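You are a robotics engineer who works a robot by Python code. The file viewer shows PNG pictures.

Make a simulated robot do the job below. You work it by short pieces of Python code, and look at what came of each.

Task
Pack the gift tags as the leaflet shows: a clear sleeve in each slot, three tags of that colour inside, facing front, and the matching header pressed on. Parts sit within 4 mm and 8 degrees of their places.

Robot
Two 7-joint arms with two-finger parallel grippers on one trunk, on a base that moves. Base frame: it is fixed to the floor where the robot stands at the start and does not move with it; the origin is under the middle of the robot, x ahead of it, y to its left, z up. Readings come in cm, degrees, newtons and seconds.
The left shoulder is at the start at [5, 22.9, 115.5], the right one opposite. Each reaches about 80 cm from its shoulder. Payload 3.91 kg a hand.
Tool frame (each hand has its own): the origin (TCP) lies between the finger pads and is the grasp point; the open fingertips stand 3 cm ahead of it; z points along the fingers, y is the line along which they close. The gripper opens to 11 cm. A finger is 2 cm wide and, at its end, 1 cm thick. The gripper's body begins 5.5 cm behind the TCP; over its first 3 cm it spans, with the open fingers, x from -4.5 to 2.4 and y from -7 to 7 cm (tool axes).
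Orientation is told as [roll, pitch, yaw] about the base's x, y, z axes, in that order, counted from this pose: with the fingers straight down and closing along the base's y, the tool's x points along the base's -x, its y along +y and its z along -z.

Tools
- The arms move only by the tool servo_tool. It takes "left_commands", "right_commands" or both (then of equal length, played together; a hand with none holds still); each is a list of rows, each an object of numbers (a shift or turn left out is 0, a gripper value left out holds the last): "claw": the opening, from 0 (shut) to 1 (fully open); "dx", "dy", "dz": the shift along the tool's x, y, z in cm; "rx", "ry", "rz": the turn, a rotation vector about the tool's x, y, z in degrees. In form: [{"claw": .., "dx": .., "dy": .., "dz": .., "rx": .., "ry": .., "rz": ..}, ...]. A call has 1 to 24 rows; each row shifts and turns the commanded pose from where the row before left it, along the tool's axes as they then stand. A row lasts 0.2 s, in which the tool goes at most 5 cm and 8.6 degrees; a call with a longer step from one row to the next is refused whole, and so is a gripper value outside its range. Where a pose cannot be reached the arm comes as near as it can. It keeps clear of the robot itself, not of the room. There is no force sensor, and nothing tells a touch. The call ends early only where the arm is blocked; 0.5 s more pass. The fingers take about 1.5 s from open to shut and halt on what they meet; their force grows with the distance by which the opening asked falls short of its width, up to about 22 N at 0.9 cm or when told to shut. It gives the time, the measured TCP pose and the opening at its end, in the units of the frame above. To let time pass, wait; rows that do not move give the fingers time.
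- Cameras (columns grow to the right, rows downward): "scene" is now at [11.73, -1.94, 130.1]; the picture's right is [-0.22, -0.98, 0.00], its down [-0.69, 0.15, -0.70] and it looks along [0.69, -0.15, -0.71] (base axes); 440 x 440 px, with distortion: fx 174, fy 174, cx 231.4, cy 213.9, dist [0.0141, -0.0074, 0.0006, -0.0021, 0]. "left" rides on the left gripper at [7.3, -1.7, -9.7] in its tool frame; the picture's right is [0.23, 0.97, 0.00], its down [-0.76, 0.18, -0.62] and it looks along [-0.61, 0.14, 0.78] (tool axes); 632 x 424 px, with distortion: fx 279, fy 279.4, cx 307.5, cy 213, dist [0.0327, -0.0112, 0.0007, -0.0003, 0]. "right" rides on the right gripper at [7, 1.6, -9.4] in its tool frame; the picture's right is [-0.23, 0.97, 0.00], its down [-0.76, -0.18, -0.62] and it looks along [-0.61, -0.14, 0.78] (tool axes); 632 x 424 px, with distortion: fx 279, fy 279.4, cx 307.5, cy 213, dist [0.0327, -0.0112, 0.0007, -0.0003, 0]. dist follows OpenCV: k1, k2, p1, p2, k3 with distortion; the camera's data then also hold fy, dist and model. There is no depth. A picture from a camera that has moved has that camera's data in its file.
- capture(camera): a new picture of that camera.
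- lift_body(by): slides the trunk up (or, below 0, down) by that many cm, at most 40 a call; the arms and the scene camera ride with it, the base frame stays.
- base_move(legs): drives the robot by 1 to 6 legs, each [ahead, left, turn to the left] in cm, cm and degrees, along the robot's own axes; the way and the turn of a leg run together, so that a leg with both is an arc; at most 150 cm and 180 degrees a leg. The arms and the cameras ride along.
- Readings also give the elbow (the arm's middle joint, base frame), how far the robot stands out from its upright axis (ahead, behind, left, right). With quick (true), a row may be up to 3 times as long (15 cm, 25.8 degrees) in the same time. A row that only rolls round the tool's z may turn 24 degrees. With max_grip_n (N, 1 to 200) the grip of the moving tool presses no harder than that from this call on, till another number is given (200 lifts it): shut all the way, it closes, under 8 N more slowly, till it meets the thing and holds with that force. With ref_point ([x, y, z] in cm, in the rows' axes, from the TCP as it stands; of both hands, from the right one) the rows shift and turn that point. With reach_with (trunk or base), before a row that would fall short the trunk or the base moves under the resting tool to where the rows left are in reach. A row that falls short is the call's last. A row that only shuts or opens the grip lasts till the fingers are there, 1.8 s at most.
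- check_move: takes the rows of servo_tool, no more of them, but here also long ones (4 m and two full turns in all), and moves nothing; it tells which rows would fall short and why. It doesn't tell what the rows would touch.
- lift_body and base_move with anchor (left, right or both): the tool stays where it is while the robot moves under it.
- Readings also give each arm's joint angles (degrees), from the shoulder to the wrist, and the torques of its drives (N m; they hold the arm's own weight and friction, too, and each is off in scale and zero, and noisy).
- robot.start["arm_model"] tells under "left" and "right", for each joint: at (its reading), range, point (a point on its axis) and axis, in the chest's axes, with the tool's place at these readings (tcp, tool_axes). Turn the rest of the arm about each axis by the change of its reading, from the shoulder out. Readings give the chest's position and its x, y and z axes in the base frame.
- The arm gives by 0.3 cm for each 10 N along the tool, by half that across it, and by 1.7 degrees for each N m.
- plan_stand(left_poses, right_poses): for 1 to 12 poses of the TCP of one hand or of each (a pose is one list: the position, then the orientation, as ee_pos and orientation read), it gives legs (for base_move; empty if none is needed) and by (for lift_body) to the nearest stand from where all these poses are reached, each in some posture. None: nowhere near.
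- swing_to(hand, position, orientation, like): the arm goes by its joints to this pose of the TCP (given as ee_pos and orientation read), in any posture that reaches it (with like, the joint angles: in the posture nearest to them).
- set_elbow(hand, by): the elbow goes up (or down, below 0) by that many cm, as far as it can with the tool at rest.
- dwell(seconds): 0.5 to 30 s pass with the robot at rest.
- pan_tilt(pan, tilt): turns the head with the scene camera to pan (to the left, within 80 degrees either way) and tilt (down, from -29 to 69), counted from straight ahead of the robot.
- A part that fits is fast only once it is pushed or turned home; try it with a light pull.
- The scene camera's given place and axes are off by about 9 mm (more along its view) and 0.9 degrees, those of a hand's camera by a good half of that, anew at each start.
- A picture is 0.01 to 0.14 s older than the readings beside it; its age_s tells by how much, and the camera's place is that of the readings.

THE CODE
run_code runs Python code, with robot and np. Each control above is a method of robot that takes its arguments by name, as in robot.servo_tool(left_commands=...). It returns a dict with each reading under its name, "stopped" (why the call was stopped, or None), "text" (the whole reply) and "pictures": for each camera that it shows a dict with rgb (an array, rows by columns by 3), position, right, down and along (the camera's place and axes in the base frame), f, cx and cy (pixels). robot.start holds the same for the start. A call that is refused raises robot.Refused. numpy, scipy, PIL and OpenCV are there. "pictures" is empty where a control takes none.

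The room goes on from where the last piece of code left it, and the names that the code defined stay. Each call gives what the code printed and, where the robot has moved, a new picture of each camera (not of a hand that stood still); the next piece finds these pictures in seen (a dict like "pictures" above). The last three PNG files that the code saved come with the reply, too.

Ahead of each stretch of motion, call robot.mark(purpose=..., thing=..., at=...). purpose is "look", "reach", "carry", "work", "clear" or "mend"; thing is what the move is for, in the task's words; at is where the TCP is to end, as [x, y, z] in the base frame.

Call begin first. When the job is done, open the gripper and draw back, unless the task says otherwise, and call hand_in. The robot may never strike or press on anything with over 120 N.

Request:
begin()

```text
The code runs in /workdir/runs/start0.
time_s: 0.0
left_ee_pos: [42.73, 20.21, 107.46]
left_orientation: [-0.2, -0.1, 0.0]
left_finger_gap: 11.0
left_joint angles: [82.8, 44.2, -60.0, 107.3, 92.4, -115.2, 62.4]
left_joint torques: [12.88, -0.77, 4.31, 0.02, 0.1, -0.14, -0.11]
left_elbow: [28.51, 43.43, 113.63]
right_ee_pos: [40.35, -10.21, 113.63]
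right_orientation: [-0.1, 0.0, 0.0]
right_finger_gap: 11.0
right_joint angles: [103.4, 30.8, -74.5, 102.5, -73.1, 108.8, -103.9]
right_joint torques: [12.72, 0.72, 6.22, -2.38, 0.02, -0.03, -0.13]
right_elbow: [31.87, -37.03, 122.51]
trunk travel left (down, up): [-37.5, 12.8]
robot x, y, heading: [-0.54, -0.18, -0.0]
stands out: [47.3, 29.5, 50.4, 43.6]
chest position: [0.02, -0.04, 115.65]
chest axes: [[1.0, 0.0, 0.0], [0.0, 1.0, 0.0], [0.0, 0.0, 1.0]]
head pan, tilt: [-12.4, 45.2]
at 0 s; pictures: scene, right, left
```

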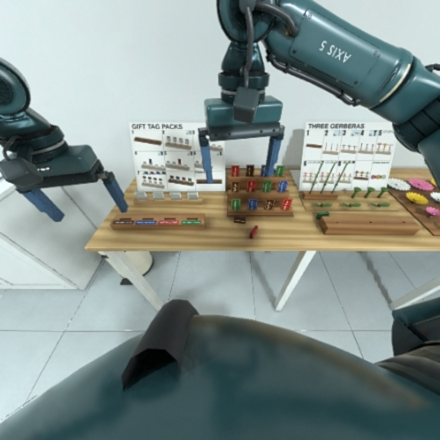

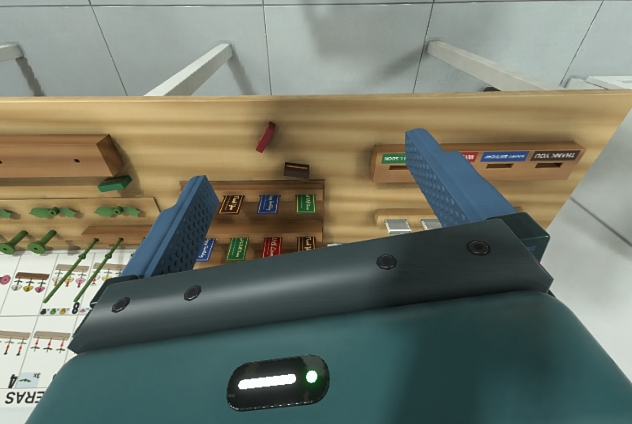

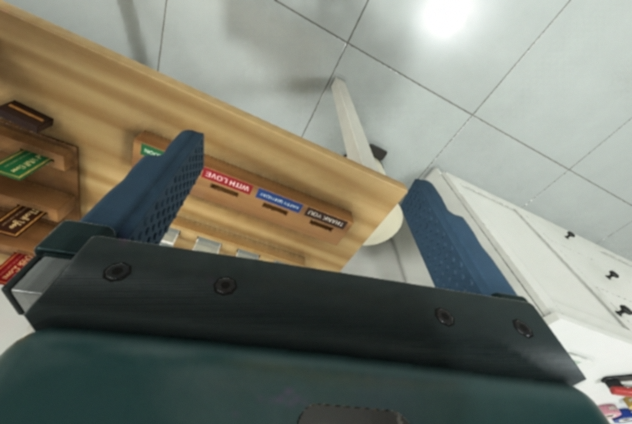

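```python
import numpy as np, cv2, os
from PIL import Image
print(robot.start.keys())
for k,v in robot.start['pictures'].items():
    print(k,{a:b for a,b in v.items() if a!='rgb'})
print(robot.start['arm_model'])
P=robot.start['pictures']
def save(name,img,box=None,s=1):
    im=Image.fromarray(img)
    if box: im=im.crop(box)
    im=im.resize((int(im.width*s),int(im.height*s)),Image.BICUBIC)
    im.save(name)
save('a.png',P['scene']['rgb'],(90,105,320,260),5)
save('b.png',P['right']['rgb'],(150,100,632,290),3)
save('c.png',P['left']['rgb'],(0,80,420,290),3)
```

```text
dict_keys(['stopped', 'text', 'time_s', 'left_ee_pos', 'left_orientation', 'left_finger_gap', 'left_joint angles', 'left_joint torques', 'left_elbow', 'right_ee_pos', 'right_orientation', 'right_finger_gap', 'right_joint angles', 'right_joint torques', 'right_elbow', 'trunk travel left (down, up)', 'robot x, y, heading', 'stands out', 'chest position', 'chest axes', 'head pan, tilt', 'pictures', 'arm_model'])
scene {'position': array([ 11.73,  -1.94, 130.1 ]), 'right': array([-0.2154, -0.9765,  0.    ]), 'down': array([-0.6929,  0.1528, -0.7047]), 'along': array([ 0.6881, -0.1518, -0.7095]), 'f': 174.0, 'cx': 231.4, 'cy': 213.9, 'fy': 174.0, 'dist': array([ 0.0141, -0.0074,  0.0006, -0.0021,  0.    ]), 'model': 'radial', 'age_s': 0.101}
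right {'position': array([ 33.4 ,  -8.63, 123.02]), 'right': array([ 2.268e-01,  9.739e-01, -1.000e-04]), 'down': array([ 0.7609, -0.1771,  0.6241]), 'along': array([ 0.6079, -0.1417, -0.7813]), 'f': 279.0, 'cx': 307.5, 'cy': 213.0, 'fy': 279.4, 'dist': array([ 0.0327, -0.0112,  0.0007, -0.0003,  0.    ]), 'model': 'radial', 'age_s': 0.124}
left {'position': array([ 35.32,  18.43, 117.24]), 'right': array([-0.2258,  0.9742, -0.003 ]), 'down': array([0.7599, 0.1781, 0.6251]), 'along': array([ 0.6096,  0.1389, -0.7805]), 'f': 279.0, 'cx': 307.5, 'cy': 213.0, 'fy': 279.4, 'dist': array([ 0.0327, -0.0112,  0.0007, -0.0003,  0.    ]), 'model': 'radial', 'age_s': 0.118}
{'left': {'at': [82.78, 44.16, -59.98, 107.34, 92.44, -115.17, 62.35], 'range': [[-66.0, 170.0], [-23.0, 147.0], [-147.0, 147.0], [2.0, 144.0], [-164.0, 164.0], [-115.0, 115.0], [-172.0, 172.0]], 'point': [[5.0, 16.46, 0.0], [5.0, 22.9, 0.0], [11.62, 29.38, -0.84], [28.38, 43.26, -1.95], [34.16, 36.53, 2.24], [42.71, 20.2, 10.97], [42.73, 20.19, 5.47]], 'axis': [[0.0, -1.0, 0.0], [0.1256, 0.0, 0.9921], [-0.7117, -0.6967, 0.0901], [0.237, -0.3588, -0.9028], [-0.4192, 0.8005, -0.4282], [-0.8857, -0.4643, -0.0007], [-0.0022, 0.0026, 1.0]], 'slides': [False, False, False, False, False, False, False], 'tcp': [42.76, 20.15, -8.03], 'tool_axes': [[-1.0, -0.0002, -0.0022], [-0.0002, 1.0, -0.0026], [0.0022, -0.0026, -1.0]]}, 'right': {'at': [103.36, 30.84, -74.53, 102.53, -73.13, 108.77, -103.92], 'range': [[-66.0, 170.0], [-23.0, 147.0], [-147.0, 147.0], [2.0, 144.0], [-164.0, 164.0], [-115.0, 115.0], [-172.0, 172.0]], 'point': [[5.0, -16.46, 0.0], [5.0, -22.9, 0.0], [12.77, -27.67, 1.84], [31.74, -37.14, 6.9], [35.74, -28.95, 10.54], [40.38, -10.21, 17.1], [40.38, -10.21, 11.6]], 'axis': [[0.0, -1.0, 0.0], [0.231, 0.0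, -0.9729], [0.8354, -0.5126, 0.1984], [-0.3557, -0.2291, 0.9061], [0.2278, 0.919, 0.3218], [-0.9706, 0.2406, 0.0001], [-0.0001, 0.0, -1.0]], 'slides': [False, False, False, False, False, False, False], 'tcp': [40.38, -10.21, -1.9], 'tool_axes': [[-1.0, 0.0001, 0.0001], [0.0001, 1.0, 0.0], [-0.0001, 0.0, -1.0]]}}
at 0 s; pictures: a.png, b.png, c.png
```

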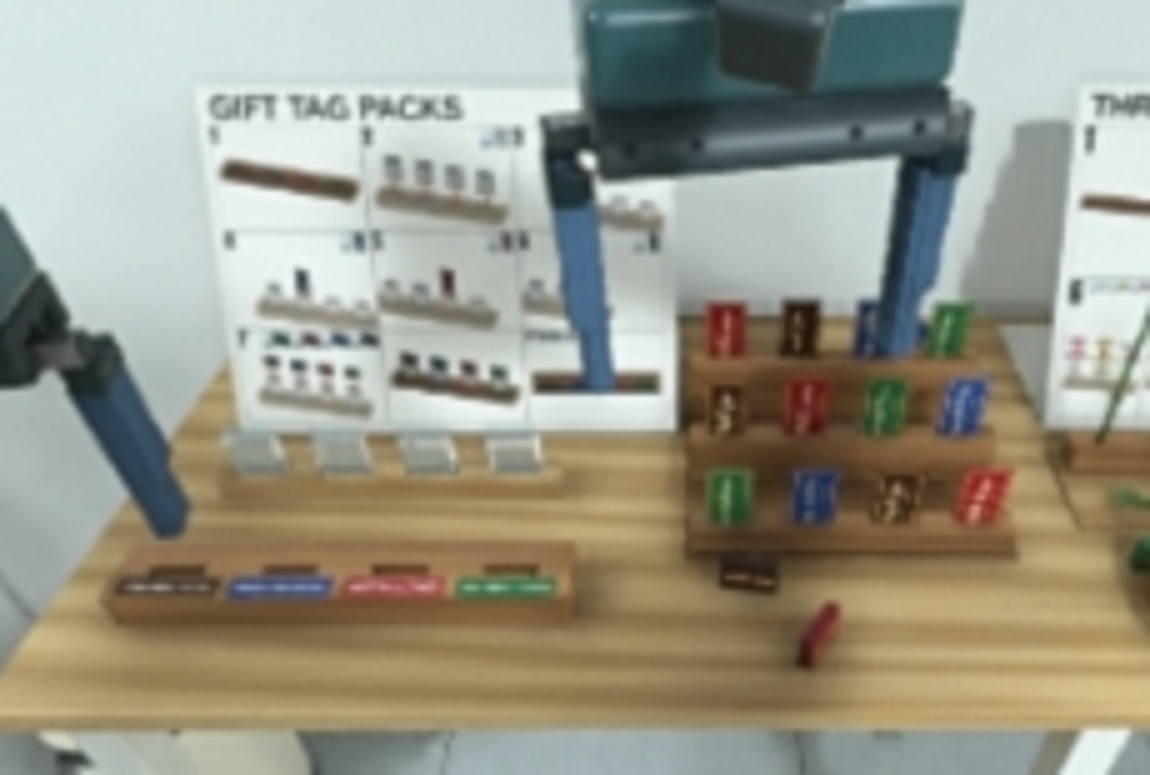

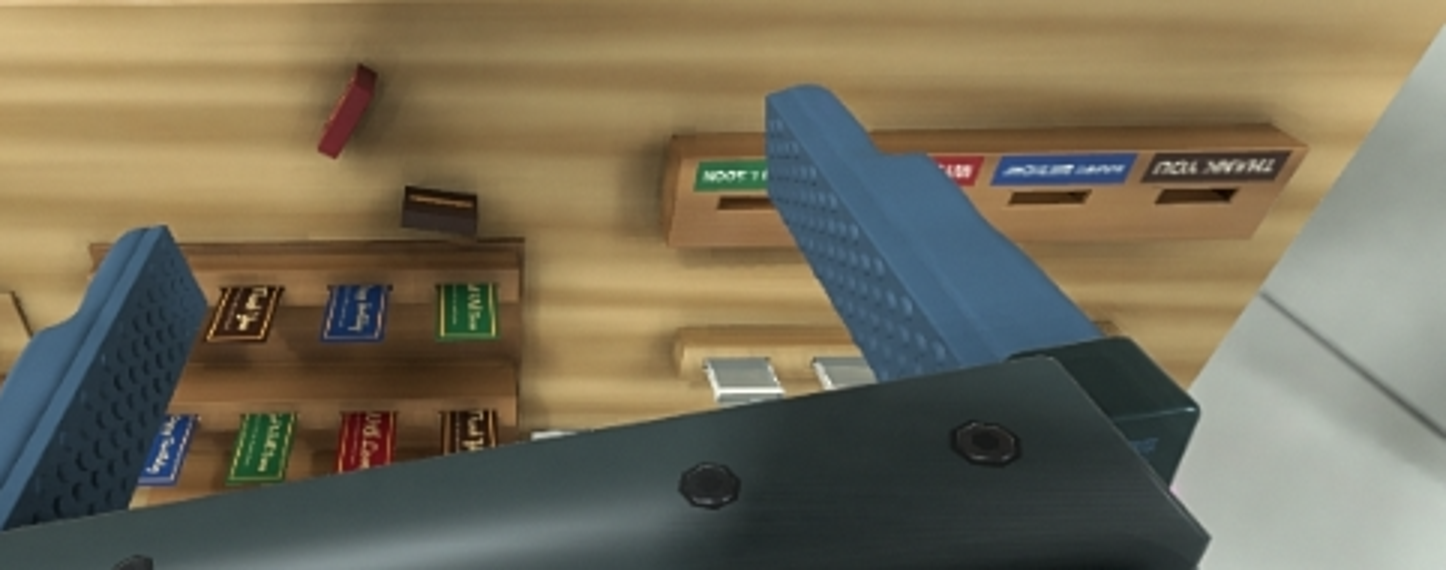

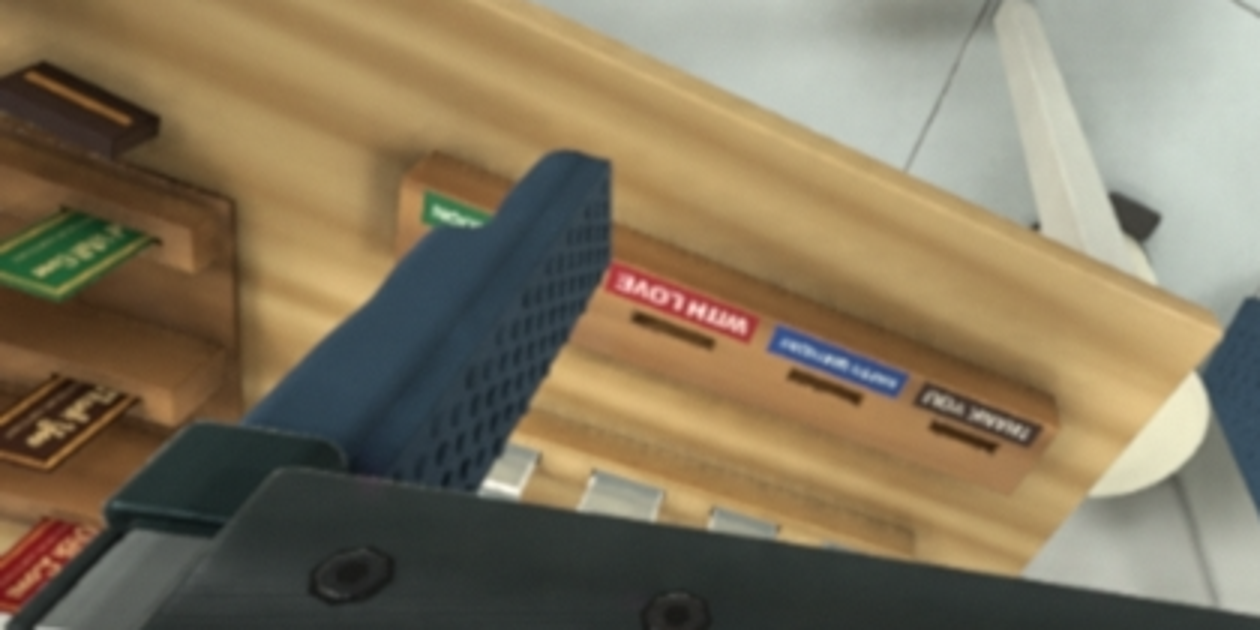

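```python
from scipy.spatial.transform import Rotation as Rot
def camR(c): return np.array([c['right'],c['down'],c['along']])
def Kof(c): return np.array([[c['f'],0,c['cx']],[0,c.get('fy',c['f']),c['cy']],[0,0,1.]])
def ray(c,uv):
    p=cv2.undistortPoints(np.array([[uv]],float),Kof(c),np.array(c['dist']))[0,0]
    d=camR(c).T@np.array([p[0],p[1],1.]); return np.array(c['position'],float),d/np.linalg.norm(d)
def proj(c,X):
    X=np.atleast_2d(np.array(X,float)); Y=(X-c['position'])@camR(c).T
    return cv2.projectPoints(Y,np.zeros(3),np.zeros(3),Kof(c),np.array(c['dist']))[0][:,0]
def onz(c,uv,z):
    o,d=ray(c,uv); return o+d*(z-o[2])/d[2]
def onx(c,uv,x):
    o,d=ray(c,uv); return o+d*(x-o[0])/d[0]
def tri(obs):
    A=np.zeros((3,3));b=np.zeros(3);rs=[]
    for c,uv in obs:
        o,d=ray(c,uv);M=np.eye(3)-np.outer(d,d);A+=M;b+=M@o;rs.append((o,M))
    X=np.linalg.solve(A,b); return X.round(2),[round(float(np.linalg.norm(M@(X-o))),2) for o,M in rs]
S,Rr,L=P['scene'],P['right'],P['left']
sa=lambda x,y:(90+x/5-.4,105+y/5-.4)
rb=lambda x,y:(150+x/3-.33,100+y/3-.33)
lc=lambda x,y:(x/3-.33,80+y/3-.33)
print('slot1',tri([(S,sa(178,571)),(Rr,rb(1196,195)),(L,lc(965,437))]))
print('slot2',tri([(S,sa(290,571)),(Rr,rb(1048,197)),(L,lc(825,386))]))
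print('slot3',tri([(S,sa(400,571)),(L,lc(673,331))]))
print('brown hdr',tri([(S,sa(750,574)),(Rr,rb(440,205)),(L,lc(78,98))]))
print('red hdr',tri([(S,sa(820,632)),(Rr,rb(347,110))]))
print('green tag top',tri([(S,sa(729,474)),(Rr,rb(467,338)),(L,lc(25,285))]))
print('table corner',tri([(S,(84,248)),(Rr,(631,91)),(L,lc(1222,328))]))
save('a.png',S['rgb'],(210,105,440,260),5)
save('b.png',Rr['rgb'],(0,100,330,424),3)
```

```text
slot1 (array([68.19, 28.77, 77.9 ]), [0.93, 0.87, 0.19])
slot2 (array([65.52, 19.64, 78.77]), [0.88, 0.79, 0.2])
slot3 (array([61.8 , 11.29, 81.24]), [0.13, 0.13])
brown hdr (array([ 57.25, -15.78,  78.94]), [0.47, 0.45, 0.26])
red hdr (array([ 50.11, -19.23,  79.61]), [0.34, 0.34])
green tag top (array([ 62.96, -15.38,  85.04]), [0.5, 0.52, 0.12])
table corner (array([60.5 , 43.77, 72.2 ]), [1.56, 1.51, 0.12])
at 0 s; pictures: a.png, b.png
```

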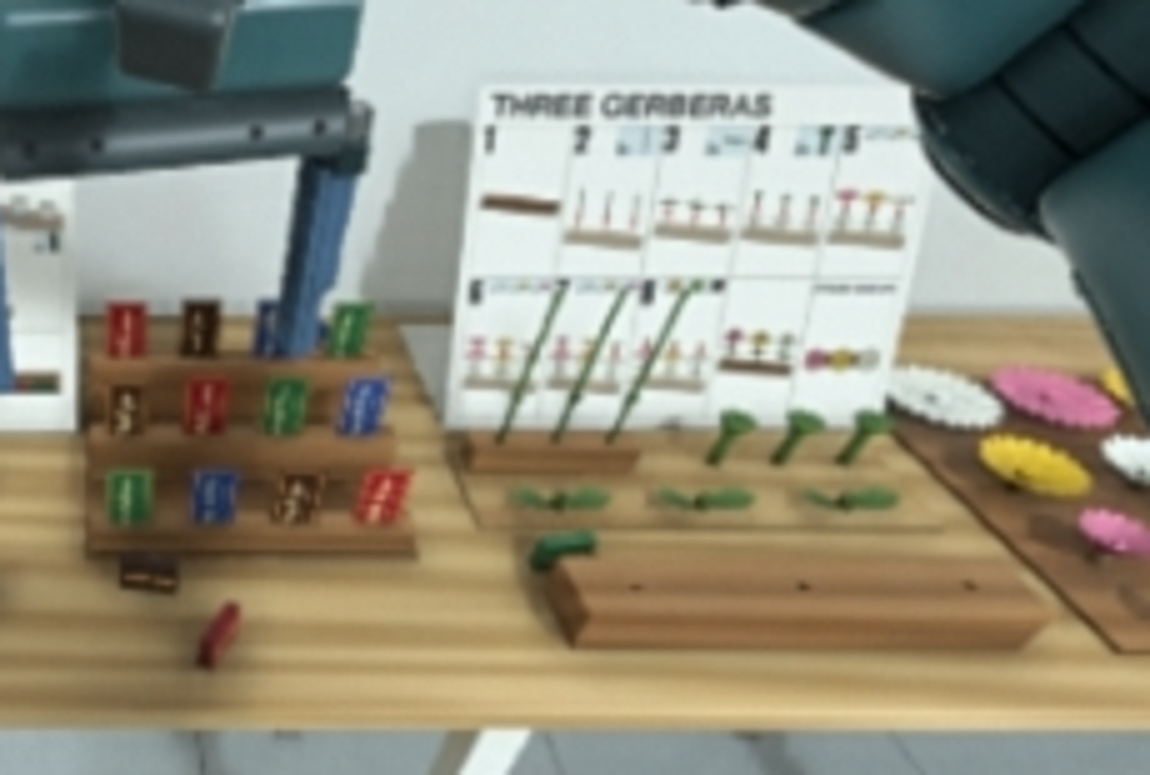

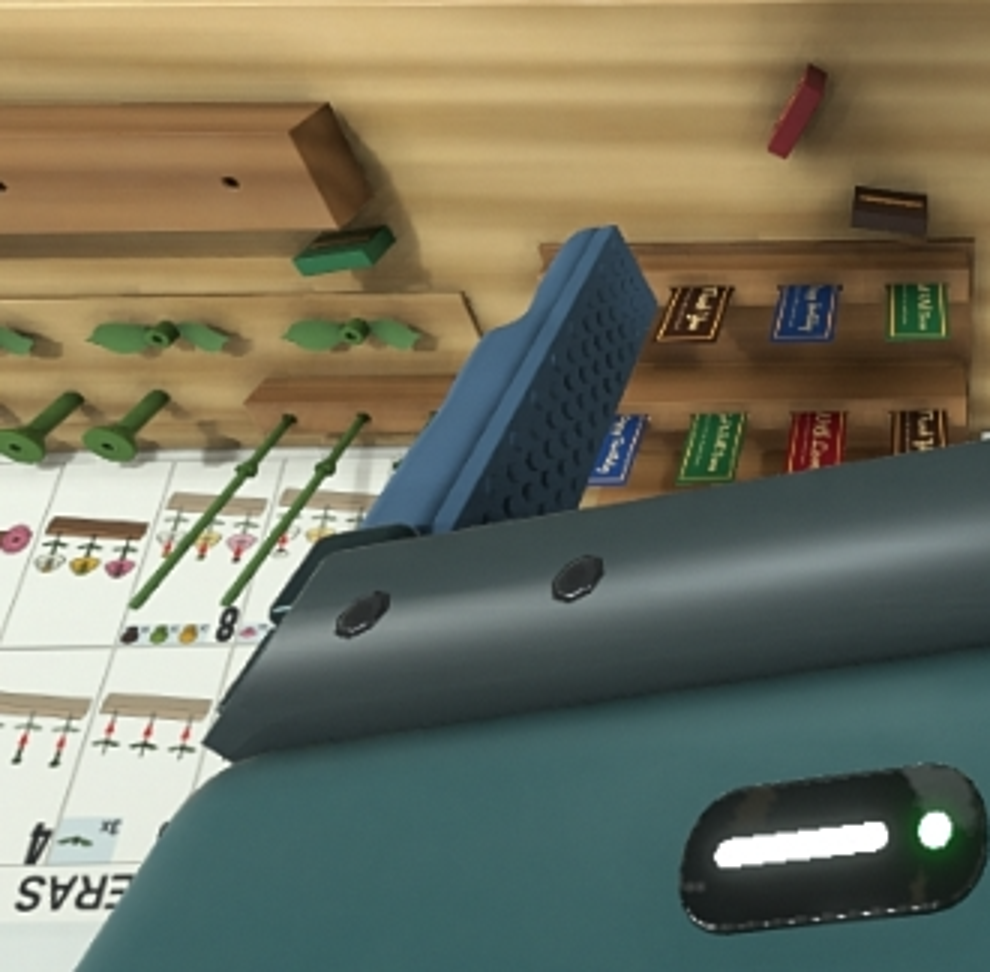

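```python
for z in (76,78):
    a=onz(S,(86,249),z);b=onz(S,(430,251),z);print(z,a.round(1),b.round(1),np.degrees(np.arctan2(*(b-a)[[1,0]]))+90)
    a=onz(Rr,(5,97),z);b=onz(Rr,(631,91),z);print(' R',a.round(1),b.round(1),np.degrees(np.arctan2(*(a-b)[[1,0]]))+90)
    a=onz(L,(35,0),z);b=onz(L,(407,189),z);print(' L',a.round(1),b.round(1),np.degrees(np.arctan2(*(a-b)[[1,0]]))+90)
for n,uv in dict(leg1=(163,308),leg2=(277,309),cab=(85,290),cab2=(0,289),lamp=(135,270),leg3=(395,305)).items(): print(n,onz(S,uv,0).round(0))
print(onz(Rr,(228,45),0).round(0),onz(Rr,(430,43),0).round(0),onz(L,(336,80),0).round(0),onz(L,(435,170),0).round(0))
print('corner',tri([(Rr,(631,91)),(L,lc(1222,328))]))
print('slot1',tri([(Rr,rb(1196,195)),(L,lc(965,437))]))
print('slot2',tri([(Rr,rb(1048,197)),(L,lc(825,386))]))
save('a.png',S['rgb'],None,2.5)
```

```text
76 [58.1 41.7 76. ] [ 30.3 -79.8  76. ] -12.879159964420268
 R [ 36.1 -58.7  76. ] [57.6 38.  76. ] -12.567667310707847
 L [ 43.9 -12.2  76. ] [58.2 41.6 76. ] -14.949977532528976
78 [56.3 40.1 78. ] [ 29.6 -76.9  78. ] -12.879159964420268
 R [ 35.9 -56.5  78. ] [56.6 36.  78. ] -12.567667310707847
 L [ 43.5 -10.7  78. ] [57.1 40.5 78. ] -14.949977532528976
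leg1 [60. 35.  0.]
leg2 [ 42. -41.   0.]
cab [85. 91.  0.]
cab2 [ 99. 153.   0.]
lamp [93. 58.  0.]
leg3 [  27. -122.    0.]
[ 43. -42.   0.] [60. 33.  0.] [60. 35.  0.] [88. 92. -0.]
corner (array([61.99, 45.75, 68.39]), [0.43, 0.43])
slot1 (array([68.73, 28.79, 76.85]), [0.37, 0.37])
slot2 (array([66.03, 19.46, 77.83]), [0.29, 0.29])
at 0 s; pictures: a.png
```

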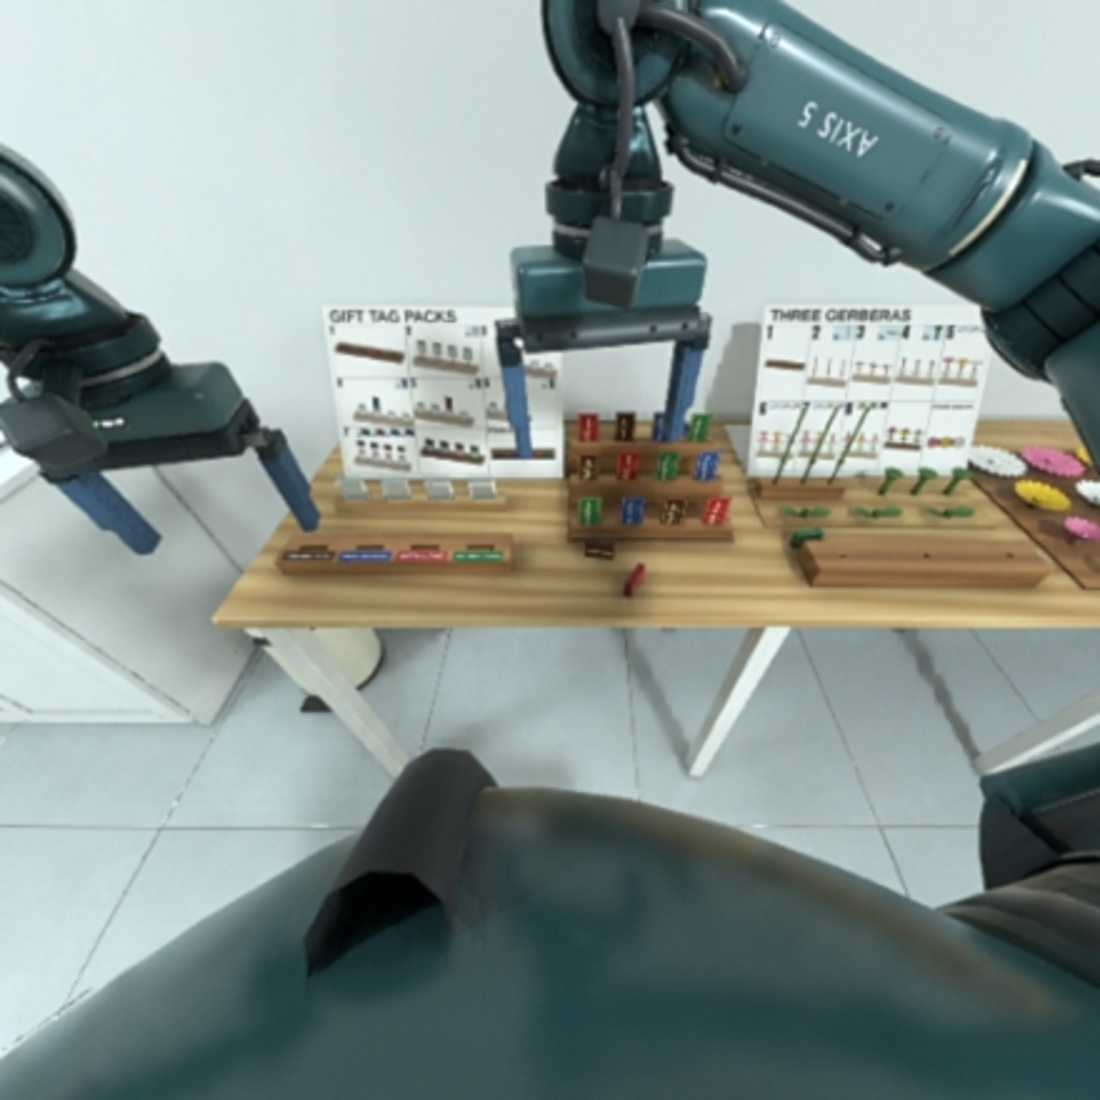

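```python
TH=np.radians(-12.7)
U=np.array([np.cos(TH),np.sin(TH),0]);V=np.array([-np.sin(TH),np.cos(TH),0]);Z=np.array([0,0,1.])
TM=np.array([U,V,Z])
T=lambda X:(TM@np.array(X,float)).round(2)
B=lambda p:TM.T@np.array(p,float)
for i,uv in enumerate([(178,571),(290,571),(400,571),(512,571)]): print('slot',T(onz(S,sa(*uv),79.5)))
for i,uv in enumerate([(263,474),(347,474),(432,474),(517,474)]): print('sleeve base',T(onz(S,sa(*uv),78.5)))
for uv in [(729,521),(815,521),(895,521),(978,521)]: print('tag1',T(onz(S,sa(*uv),79)))
for uv in [(728,432),(805,432),(882,432),(960,432)]: print('tag2',T(onz(S,sa(*uv),82)))
for uv in [(727,355),(800,355),(875,355),(947,355)]: print('tag3',T(onz(S,sa(*uv),85)))
print('leaflet',T(onz(S,sa(245,430),76.5)),T(onz(S,sa(676,430),76.5)))
print('back edge',T(onz(S,sa(900,318),76.5)))
print('hdr',T(onz(S,sa(750,574),77.5)),T(onz(S,sa(820,632),77.5)),T(onz(S,(322,214),77.5)))
AM=robot.start['arm_model']
def fk(h,q,full=False):
    m=AM[h];R=np.eye(3);t=np.zeros(3);pts=[];axs=[]
    for i in range(7):
        a=np.array(m['axis'][i]);a=a/np.linalg.norm(a);p=np.array(m['point'][i])
        pts.append(R@p+t);axs.append(R@a)
        Ri=Rot.from_rotvec(a*np.radians(q[i]-m['at'][i])).as_matrix()
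        t=R@(p-Ri@p)+t;R=R@Ri
    P_=R@np.array(m['tcp'])+t;RR=R@np.array(m['tool_axes']).T
    return (P_,RR,np.array(pts),np.array(axs)) if full else (P_,RR)
from scipy.optimize import least_squares
def ik(h,p,R,q0):
    lo,hi=np.array(AM[h]['range']).T
    q0=np.clip(q0,lo+1.01,hi-1.01)
    def f(q):
        a,b=fk(h,q);return np.r_[a-p,Rot.from_matrix(b@R.T).as_rotvec()*30,(q-q0)*0.001]
    r=least_squares(f,q0,bounds=(lo+1,hi-1));return r.x,np.linalg.norm(r.fun[:6])
R0=np.diag([-1.,1,-1])
def Rt(yaw=0,tilt=0,roll=0):  # in table axes; tilt>0: fingers lean forward
    return Rot.from_euler('z',yaw,degrees=True).as_matrix()@Rot.from_euler('x',roll,degrees=True).as_matrix()@Rot.from_euler('y',-tilt,degrees=True).as_matrix()@R0
for ub,vb,zc in [(17,20,115.6),(17,20,108),(17,23,108),(18,25,106)]:
  print('stand',ub,vb,zc)
  for n,p in dict(slot1=(57,39,85),slot1hi=(57,39,95),slot4=(57,15,85),sl1=(68,38,84),sl1h=(68,38,90),t3=(77,-20,90),t3h=(77,-20,96),t1=(64,-2,84),hg=(60,-33,79),hr=(53,-8,79)).items():
    out=[]
    for yaw in (0,90,-90):
        q,e=ik('right',np.array(p)-[ub,vb,zc],Rt(yaw),np.array(AM['right']['at']));out.append((round(e,1),q.round(0)[[3,5,6]].tolist()))
    print('  ',n,out)
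```

```text
slot [59.22 42.92 79.5 ]
slot [59.24 34.13 79.5 ]
slot [59.27 25.45 79.5 ]
slot [59.31 16.58 79.5 ]
sleeve base [72.21 41.34 78.5 ]
sleeve base [72.25 33.79 78.5 ]
sleeve base [72.3  26.12 78.5 ]
sleeve base [72.34 18.42 78.5 ]
tag1 [65.69 -0.78 79.  ]
tag1 [65.73 -8.11 79.  ]
tag1 [ 65.76 -14.94  79.  ]
tag1 [ 65.79 -22.02  79.  ]
tag2 [74.12 -0.74 82.  ]
tag2 [74.15 -7.64 82.  ]
tag2 [ 74.18 -14.55  82.  ]
tag2 [ 74.22 -21.55  82.  ]
tag3 [81.9  -0.69 85.  ]
tag3 [81.94 -7.51 85.  ]
tag3 [ 81.97 -14.53  85.  ]
tag3 [ 82.   -21.27  85.  ]
leaflet [81.26 47.13 76.5 ] [81.53  4.3  76.5 ]
back edge [103.04 -21.36  76.5 ]
hdr [60.92 -2.48 77.5 ] [54.79 -7.74 77.5 ] [ 64.24 -37.66  77.5 ]
stand 17 20 115.6
   slot1 [(np.float64(0.0), [56.0, 80.0, -101.0]), (np.float64(5.4), [73.0, 67.0, -171.0]), (np.float64(0.0), [56.0, 82.0, -11.0])]
   slot1hi [(np.float64(0.0), [61.0, 88.0, -99.0]), (np.float64(5.5), [77.0, 82.0, -171.0]), (np.float64(0.0), [61.0, 89.0, -9.0])]
   slot4 [(np.float64(0.0), [103.0, 83.0, -100.0]), (np.float64(3.8), [110.0, 44.0, -171.0]), (np.float64(0.0), [103.0, 89.0, -12.0])]
   sl1 [(np.float64(3.1), [36.0, 79.0, -121.0]), (np.float64(11.4), [68.0, 57.0, -171.0]), (np.float64(3.1), [36.0, 79.0, -31.0])]
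   sl1h [(np.float64(2.5), [38.0, 83.0, -120.0]), (np.float64(11.6), [71.0, 65.0, -171.0]), (np.float64(2.5), [38.0, 83.0, -30.0])]
   t3 [(np.float64(0.8), [49.0, 82.0, -171.0]), (np.float64(22.2), [98.0, 38.0, -171.0]), (np.float64(0.0), [45.0, 84.0, -84.0])]
   t3h [(np.float64(0.6), [50.0, 89.0, -171.0]), (np.float64(24.0), [104.0, 45.0, -171.0]), (np.float64(0.0), [47.0, 90.0, -84.0])]
   t1 [(np.float64(0.0), [96.0, 77.0, -128.0]), (np.float64(9.8), [113.0, 43.0, -171.0]), (np.float64(0.0), [96.0, 80.0, -39.0])]
   hg [(np.float64(2.0), [78.0, 60.0, -171.0]), (np.float64(18.0), [69.0, -9.0, -171.0]), (np.float64(0.0), [72.0, 64.0, -89.0])]
   hr [(np.float64(0.0), [115.0, 68.0, -124.0]), (np.float64(7.2), [123.0, 50.0, -171.0]), (np.float64(0.0), [115.0, 71.0, -35.0])]
stand 17 20 108
   slot1 [(np.float64(0.0), [60.0, 87.0, -99.0]), (np.float64(5.4), [76.0, 78.0, -171.0]), (np.float64(0.0), [60.0, 87.0, -9.0])]
   slot1hi [(np.float64(0.0), [60.0, 94.0, -99.0]), (np.float64(5.8), [77.0, 93.0, -171.0]), (np.float64(0.0), [60.0, 93.0, -10.0])]
   slot4 [(np.float64(0.0), [107.0, 89.0, -98.0]), (np.float64(5.0), [115.0, 65.0, -171.0]), (np.float64(0.0), [107.0, 93.0, -9.0])]
   sl1 [(np.float64(2.4), [38.0, 84.0, -120.0]), (np.float64(11.7), [72.0, 67.0, -171.0]), (np.float64(2.4), [38.0, 84.0, -30.0])]
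   sl1h [(np.float64(2.3), [39.0, 88.0, -119.0]), (np.float64(12.1), [73.0, 76.0, -171.0]), (np.float64(2.3), [39.0, 88.0, -29.0])]
   t3 [(np.float64(0.7), [50.0, 91.0, -171.0]), (np.float64(24.5), [105.0, 46.0, -171.0]), (np.float64(0.0), [47.0, 92.0, -84.0])]
   t3h [(np.float64(0.9), [49.0, 97.0, -171.0]), (np.float64(26.3), [109.0, 51.0, -171.0]), (np.float64(0.0), [44.0, 98.0, -85.0])]
   t1 [(np.float64(0.0), [100.0, 86.0, -128.0]), (np.float64(11.5), [121.0, 45.0, -171.0]), (np.float64(0.0), [100.0, 88.0, -38.0])]
   hg [(np.float64(1.7), [84.0, 72.0, -171.0]), (np.float64(22.7), [80.0, 1.0, -171.0]), (np.float64(0.0), [79.0, 75.0, -87.0])]
   hr [(np.float64(0.0), [122.0, 78.0, -124.0]), (np.float64(8.7), [133.0, 56.0, -171.0]), (np.float64(0.0), [122.0, 79.0, -35.0])]
stand 17 23 108
   slot1 [(np.float64(0.0), [69.0, 87.0, -97.0]), (np.float64(4.8), [82.0, 78.0, -171.0]), (np.float64(0.0), [69.0, 88.0, -7.0])]
   slot1hi [(np.float64(0.0), [69.0, 95.0, -97.0]), (np.float64(5.2), [82.0, 95.0, -171.0]), (np.float64(0.0), [69.0, 93.0, -7.0])]
   slot4 [(np.float64(0.0), [110.0, 89.0, -101.0]), (np.float64(5.6), [119.0, 59.0, -171.0]), (np.float64(0.0), [110.0, 92.0, -11.0])]
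   sl1 [(np.float64(0.4), [35.0, 86.0, -123.0]), (np.float64(11.2), [77.0, 67.0, -171.0]), (np.float64(0.4), [35.0, 86.0, -33.0])]
   sl1h [(np.float64(0.2), [35.0, 90.0, -123.0]), (np.float64(11.6), [78.0, 76.0, -171.0]), (np.float64(0.2), [35.0, 90.0, -33.0])]
   t3 [(np.float64(2.0), [52.0, 89.0, -171.0]), (np.float64(25.7), [104.0, 45.0, -171.0]), (np.float64(0.0), [41.0, 92.0, -89.0])]
   t3h [(np.float64(2.3), [51.0, 96.0, -171.0]), (np.float64(27.6), [108.0, 51.0, -171.0]), (np.float64(0.0), [38.0, 98.0, -91.0])]
   t1 [(np.float64(0.0), [100.0, 86.0, -132.0]), (np.float64(12.6), [122.0, 48.0, -171.0]), (np.float64(0.0), [100.0, 87.0, -42.0])]
   hg [(np.float64(3.5), [82.0, 70.0, -171.0]), (np.float64(18.1), [3.0, -77.0, -152.0]), (np.float64(0.0), [73.0, 75.0, -93.0])]
   hr [(np.float64(0.0), [121.0, 77.0, -130.0]), (np.float64(10.5), [133.0, 58.0, -171.0]), (np.float64(0.0), [121.0, 78.0, -40.0])]
stand 18 25 106
   slot1 [(np.float64(0.0), [77.0, 89.0, -93.0]), (np.float64(4.0), [86.0, 82.0, -171.0]), (np.float64(0.0), [77.0, 90.0, -3.0])]
   slot1hi [(np.float64(0.0), [75.0, 96.0, -94.0]), (np.float64(4.4), [85.0, 100.0, -171.0]), (np.float64(0.0), [75.0, 93.0, -5.0])]
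   slot4 [(np.float64(0.0), [114.0, 91.0, -101.0]), (np.float64(5.9), [123.0, 64.0, -171.0]), (np.float64(0.0), [114.0, 93.0, -11.0])]
   sl1 [(np.float64(0.0), [46.0, 87.0, -118.0]), (np.float64(10.5), [81.0, 71.0, -171.0]), (np.float64(0.0), [46.0, 87.0, -28.0])]
   sl1h [(np.float64(0.0), [46.0, 92.0, -118.0]), (np.float64(11.0), [81.0, 81.0, -171.0]), (np.float64(0.0), [46.0, 92.0, -28.0])]
   t3 [(np.float64(2.5), [55.0, 91.0, -171.0]), (np.float64(26.9), [105.0, 48.0, -171.0]), (np.float64(0.0), [42.0, 94.0, -91.0])]
   t3h [(np.float64(2.9), [53.0, 97.0, -171.0]), (np.float64(28.9), [110.0, 53.0, -171.0]), (np.float64(0.0), [38.0, 100.0, -93.0])]
   t1 [(np.float64(0.0), [102.0, 88.0, -133.0]), (np.float64(13.5), [125.0, 51.0, -171.0]), (np.float64(0.0), [102.0, 89.0, -43.0])]
   hg [(np.float64(4.5), [84.0, 71.0, -171.0]), (np.float64(18.3), [3.0, -79.0, -154.0]), (np.float64(0.0), [72.0, 78.0, -96.0])]
   hr [(np.float64(0.0), [123.0, 79.0, -134.0]), (np.float64(11.9), [137.0, 62.0, -171.0]), (np.float64(0.0), [123.0, 79.0, -44.0])]
at 0 s; pictures: none, as the robot has not moved
```

```python
LOG=[]
def keep(r,name):
    LOG.append((name,r)); return r
keep(robot.start,'start')
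def show(r):
    for k in ('stopped','time_s','right_ee_pos','right_orientation','right_finger_gap','right_joint angles','right_elbow','left_ee_pos','left_orientation','robot x, y, heading','chest position'):
        print(k,r.get(k))
robot.mark(purpose='reach',thing='clear sleeves',at=[64.3,11.3,113.6])
r=robot.base_move(legs=[[24.4,12.5,10]]);show(r)
r=robot.pan_tilt(pan=-28,tilt=42);show(r);keep(r,'stand')
print(r['text'])
```

```text
stopped None
time_s 2.2
right_ee_pos [64.59, 11.7, 113.72]
right_orientation [0.1, 0.0, 10.2]
right_finger_gap 11.0
right_joint angles [103.4, 30.8, -74.5, 102.5, -73.1, 108.8, -103.9]
right_elbow [61.06, -16.33, 122.33]
left_ee_pos [61.51, 42.17, 107.31]
left_orientation [-0.2, -0.1, 10.3]
robot x, y, heading [23.21, 14.82, 10.2]
chest position [23.1, 14.61, 115.44]
stopped None
time_s 3.4
right_ee_pos [64.61, 11.7, 113.73]
right_orientation [0.1, 0.0, 10.2]
right_finger_gap 11.0
right_joint angles [103.4, 30.8, -74.5, 102.5, -73.1, 108.8, -103.9]
right_elbow [60.89, -16.15, 122.26]
left_ee_pos [61.53, 42.17, 107.33]
left_orientation [-0.1, -0.1, 10.3]
robot x, y, heading [23.25, 14.85, 10.2]
chest position [23.11, 14.62, 115.44]
time_s: 3.4
left_ee_pos: [61.53, 42.17, 107.33]
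left_orientation: [-0.1, -0.1, 10.3]
left_finger_gap: 11.0
left_joint angles: [82.8, 44.2, -60.0, 107.3, 92.4, -115.2, 62.4]
left_joint torques: [12.79, -0.67, 4.49, -0.15, 0.1, -0.09, -0.06]
left_elbow: [43.21, 62.26, 113.11]
right_ee_pos: [64.61, 11.7, 113.73]
right_orientation: [0.1, 0.0, 10.2]
right_finger_gap: 11.0
right_joint angles: [103.4, 30.8, -74.5, 102.5, -73.1, 108.8, -103.9]
right_joint torques: [12.7, 0.54, 6.17, -2.67, 0.03, -0.1, -0.15]
right_elbow: [60.89, -16.15, 122.26]
trunk travel left (down, up): [-37.5, 12.8]
robot x, y, heading: [23.25, 14.85, 10.2]
stands out: [47.3, 29.5, 50.4, 43.6]
chest position: [23.11, 14.62, 115.44]
chest axes: [[0.9839, 0.1789, 0.0], [-0.1789, 0.9839, 0.0], [0.0, 0.0, 1.0]]
head pan, tilt: [-28.1, 42.1]
at 3 s; pictures: scene, right, left
```

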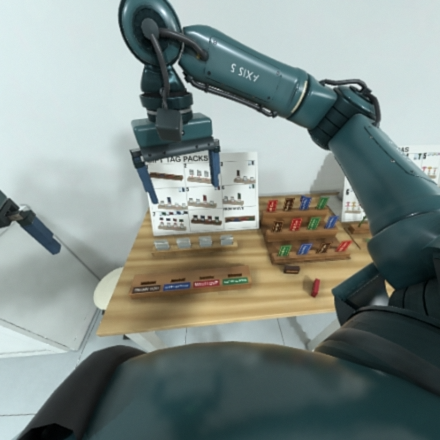

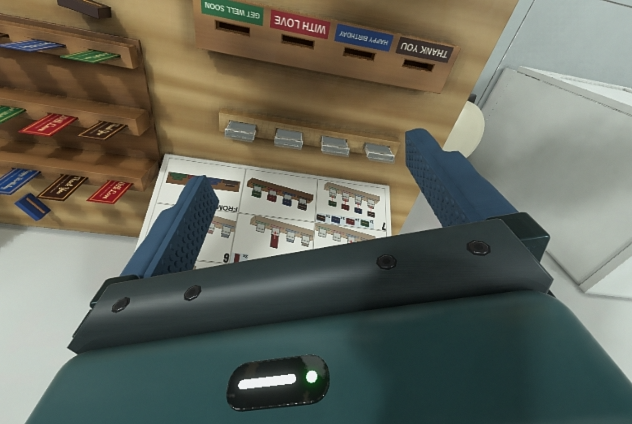

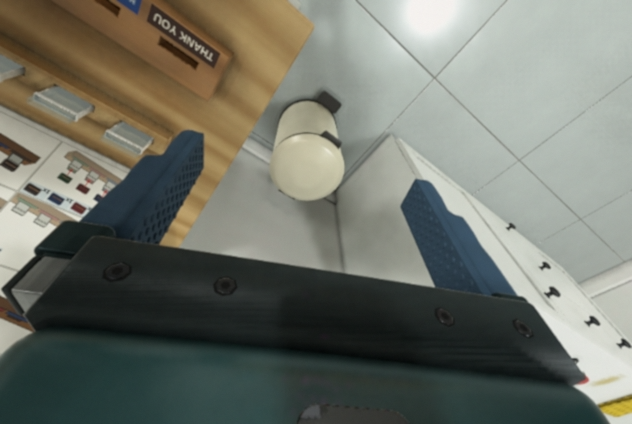

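```python
P1=dict(seen)
S1,R1,L1=P1['scene'],P1['right'],P1['left']
def save(name,img,box=None,s=1,rot=False):
    im=Image.fromarray(img)
    if box: im=im.crop(box)
    im=im.resize((int(im.width*s),int(im.height*s)),Image.BICUBIC)
    if rot: im=im.rotate(180)
    im.save(name)
save('a.png',R1['rgb'],(140,100,420,280),5,True)
save('b.png',S1['rgb'],(120,140,370,320),5)
save('c.png',R1['rgb'],(0,0,200,250),5,True)
print({k:v for k,v in R1.items() if k!='rgb'})
```

```text
{'position': array([ 57.53,  12.08, 122.97]), 'right': array([ 4.990e-02,  9.988e-01, -4.000e-04]), 'down': array([ 0.7819, -0.0388,  0.6222]), 'along': array([ 0.6215, -0.0314, -0.7828]), 'f': 279.0, 'cx': 307.5, 'cy': 213.0, 'fy': 279.4, 'dist': array([ 0.0327, -0.0112,  0.0007, -0.0003,  0.    ]), 'model': 'radial', 'age_s': 0.113}
at 3 s; pictures: a.png, b.png, c.png
```

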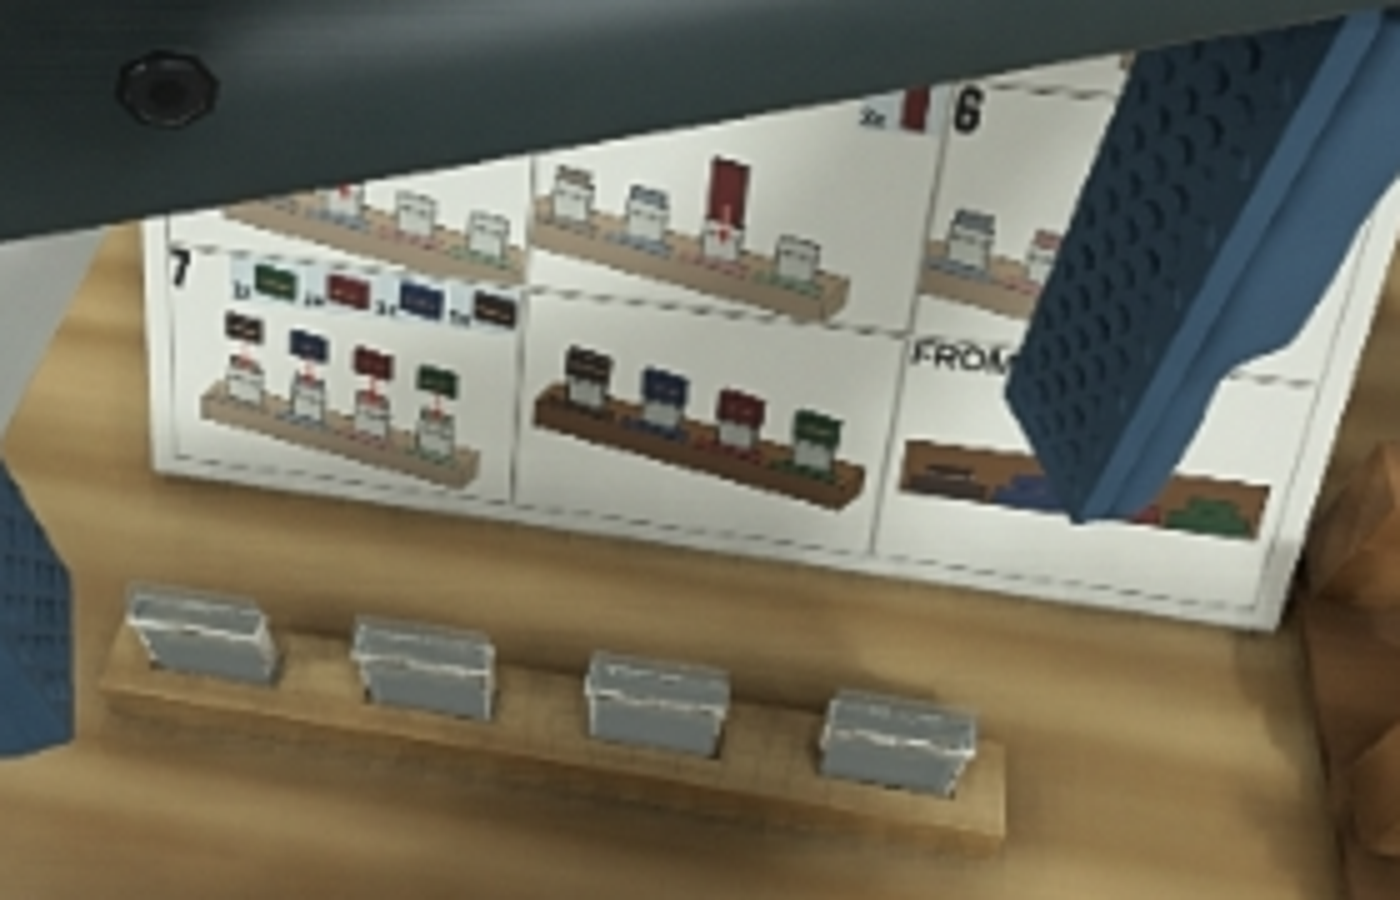

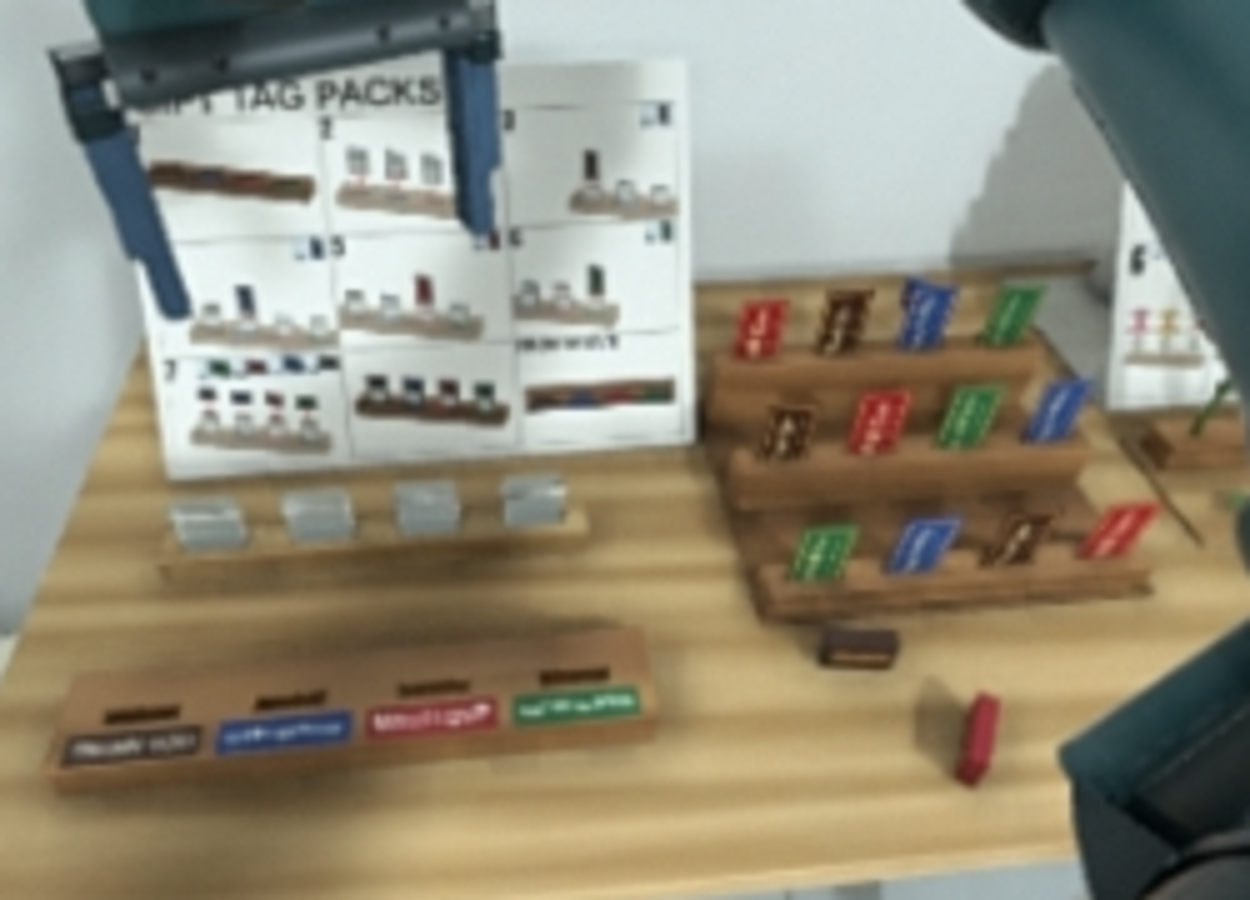

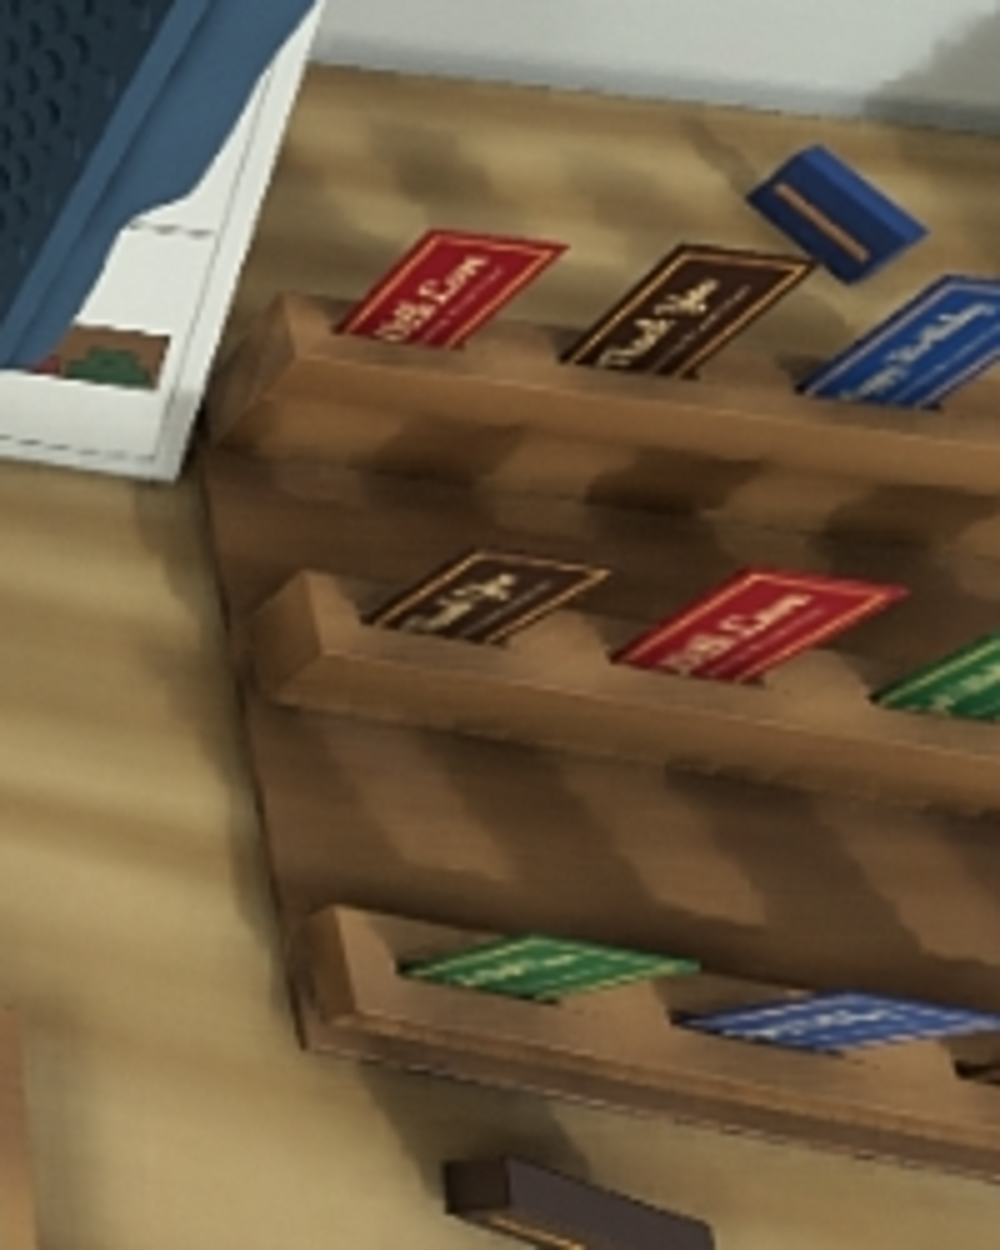

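```python
def grid(name,img,box,s,step=10,marks=None):
    x0,y0,x1,y1=box
    im=cv2.resize(np.ascontiguousarray(img[y0:y1,x0:x1]),None,fx=s,fy=s,interpolation=cv2.INTER_CUBIC)
    f=lambda x,y:(int(round((x-x0+.5)*s-.5)),int(round((y-y0+.5)*s-.5)))
    for x in range((x0//step+1)*step,x1,step):
        a=f(x,y0)[0];cv2.line(im,(a,0),(a,8),(255,255,0),1);cv2.putText(im,str(x),(a-12,20),0,.38,(255,255,0),1)
    for y in range((y0//step+1)*step,y1,step):
        a=f(x0,y)[1];cv2.line(im,(0,a),(8,a),(255,255,0),1);cv2.putText(im,str(y),(10,a+4),0,.38,(255,255,0),1)
    for m in (marks or []):
        pts,col=m
        pts=[f(*p) for p in pts]
        if len(pts)==1: cv2.drawMarker(im,pts[0],col,cv2.MARKER_CROSS,9,1)
        else: cv2.polylines(im,[np.array(pts,np.int32)],True,col,1,cv2.LINE_AA)
    Image.fromarray(im).save(name)
    return lambda x,y:(x0+(x+.5)/s-.5,y0+(y+.5)/s-.5)
ga=grid('a.png',R1['rgb'],(185,0,475,175),5)
gb=grid('b.png',L1['rgb'],(0,0,250,175),5)
```

```text
at 3 s; pictures: a.png, b.png
```

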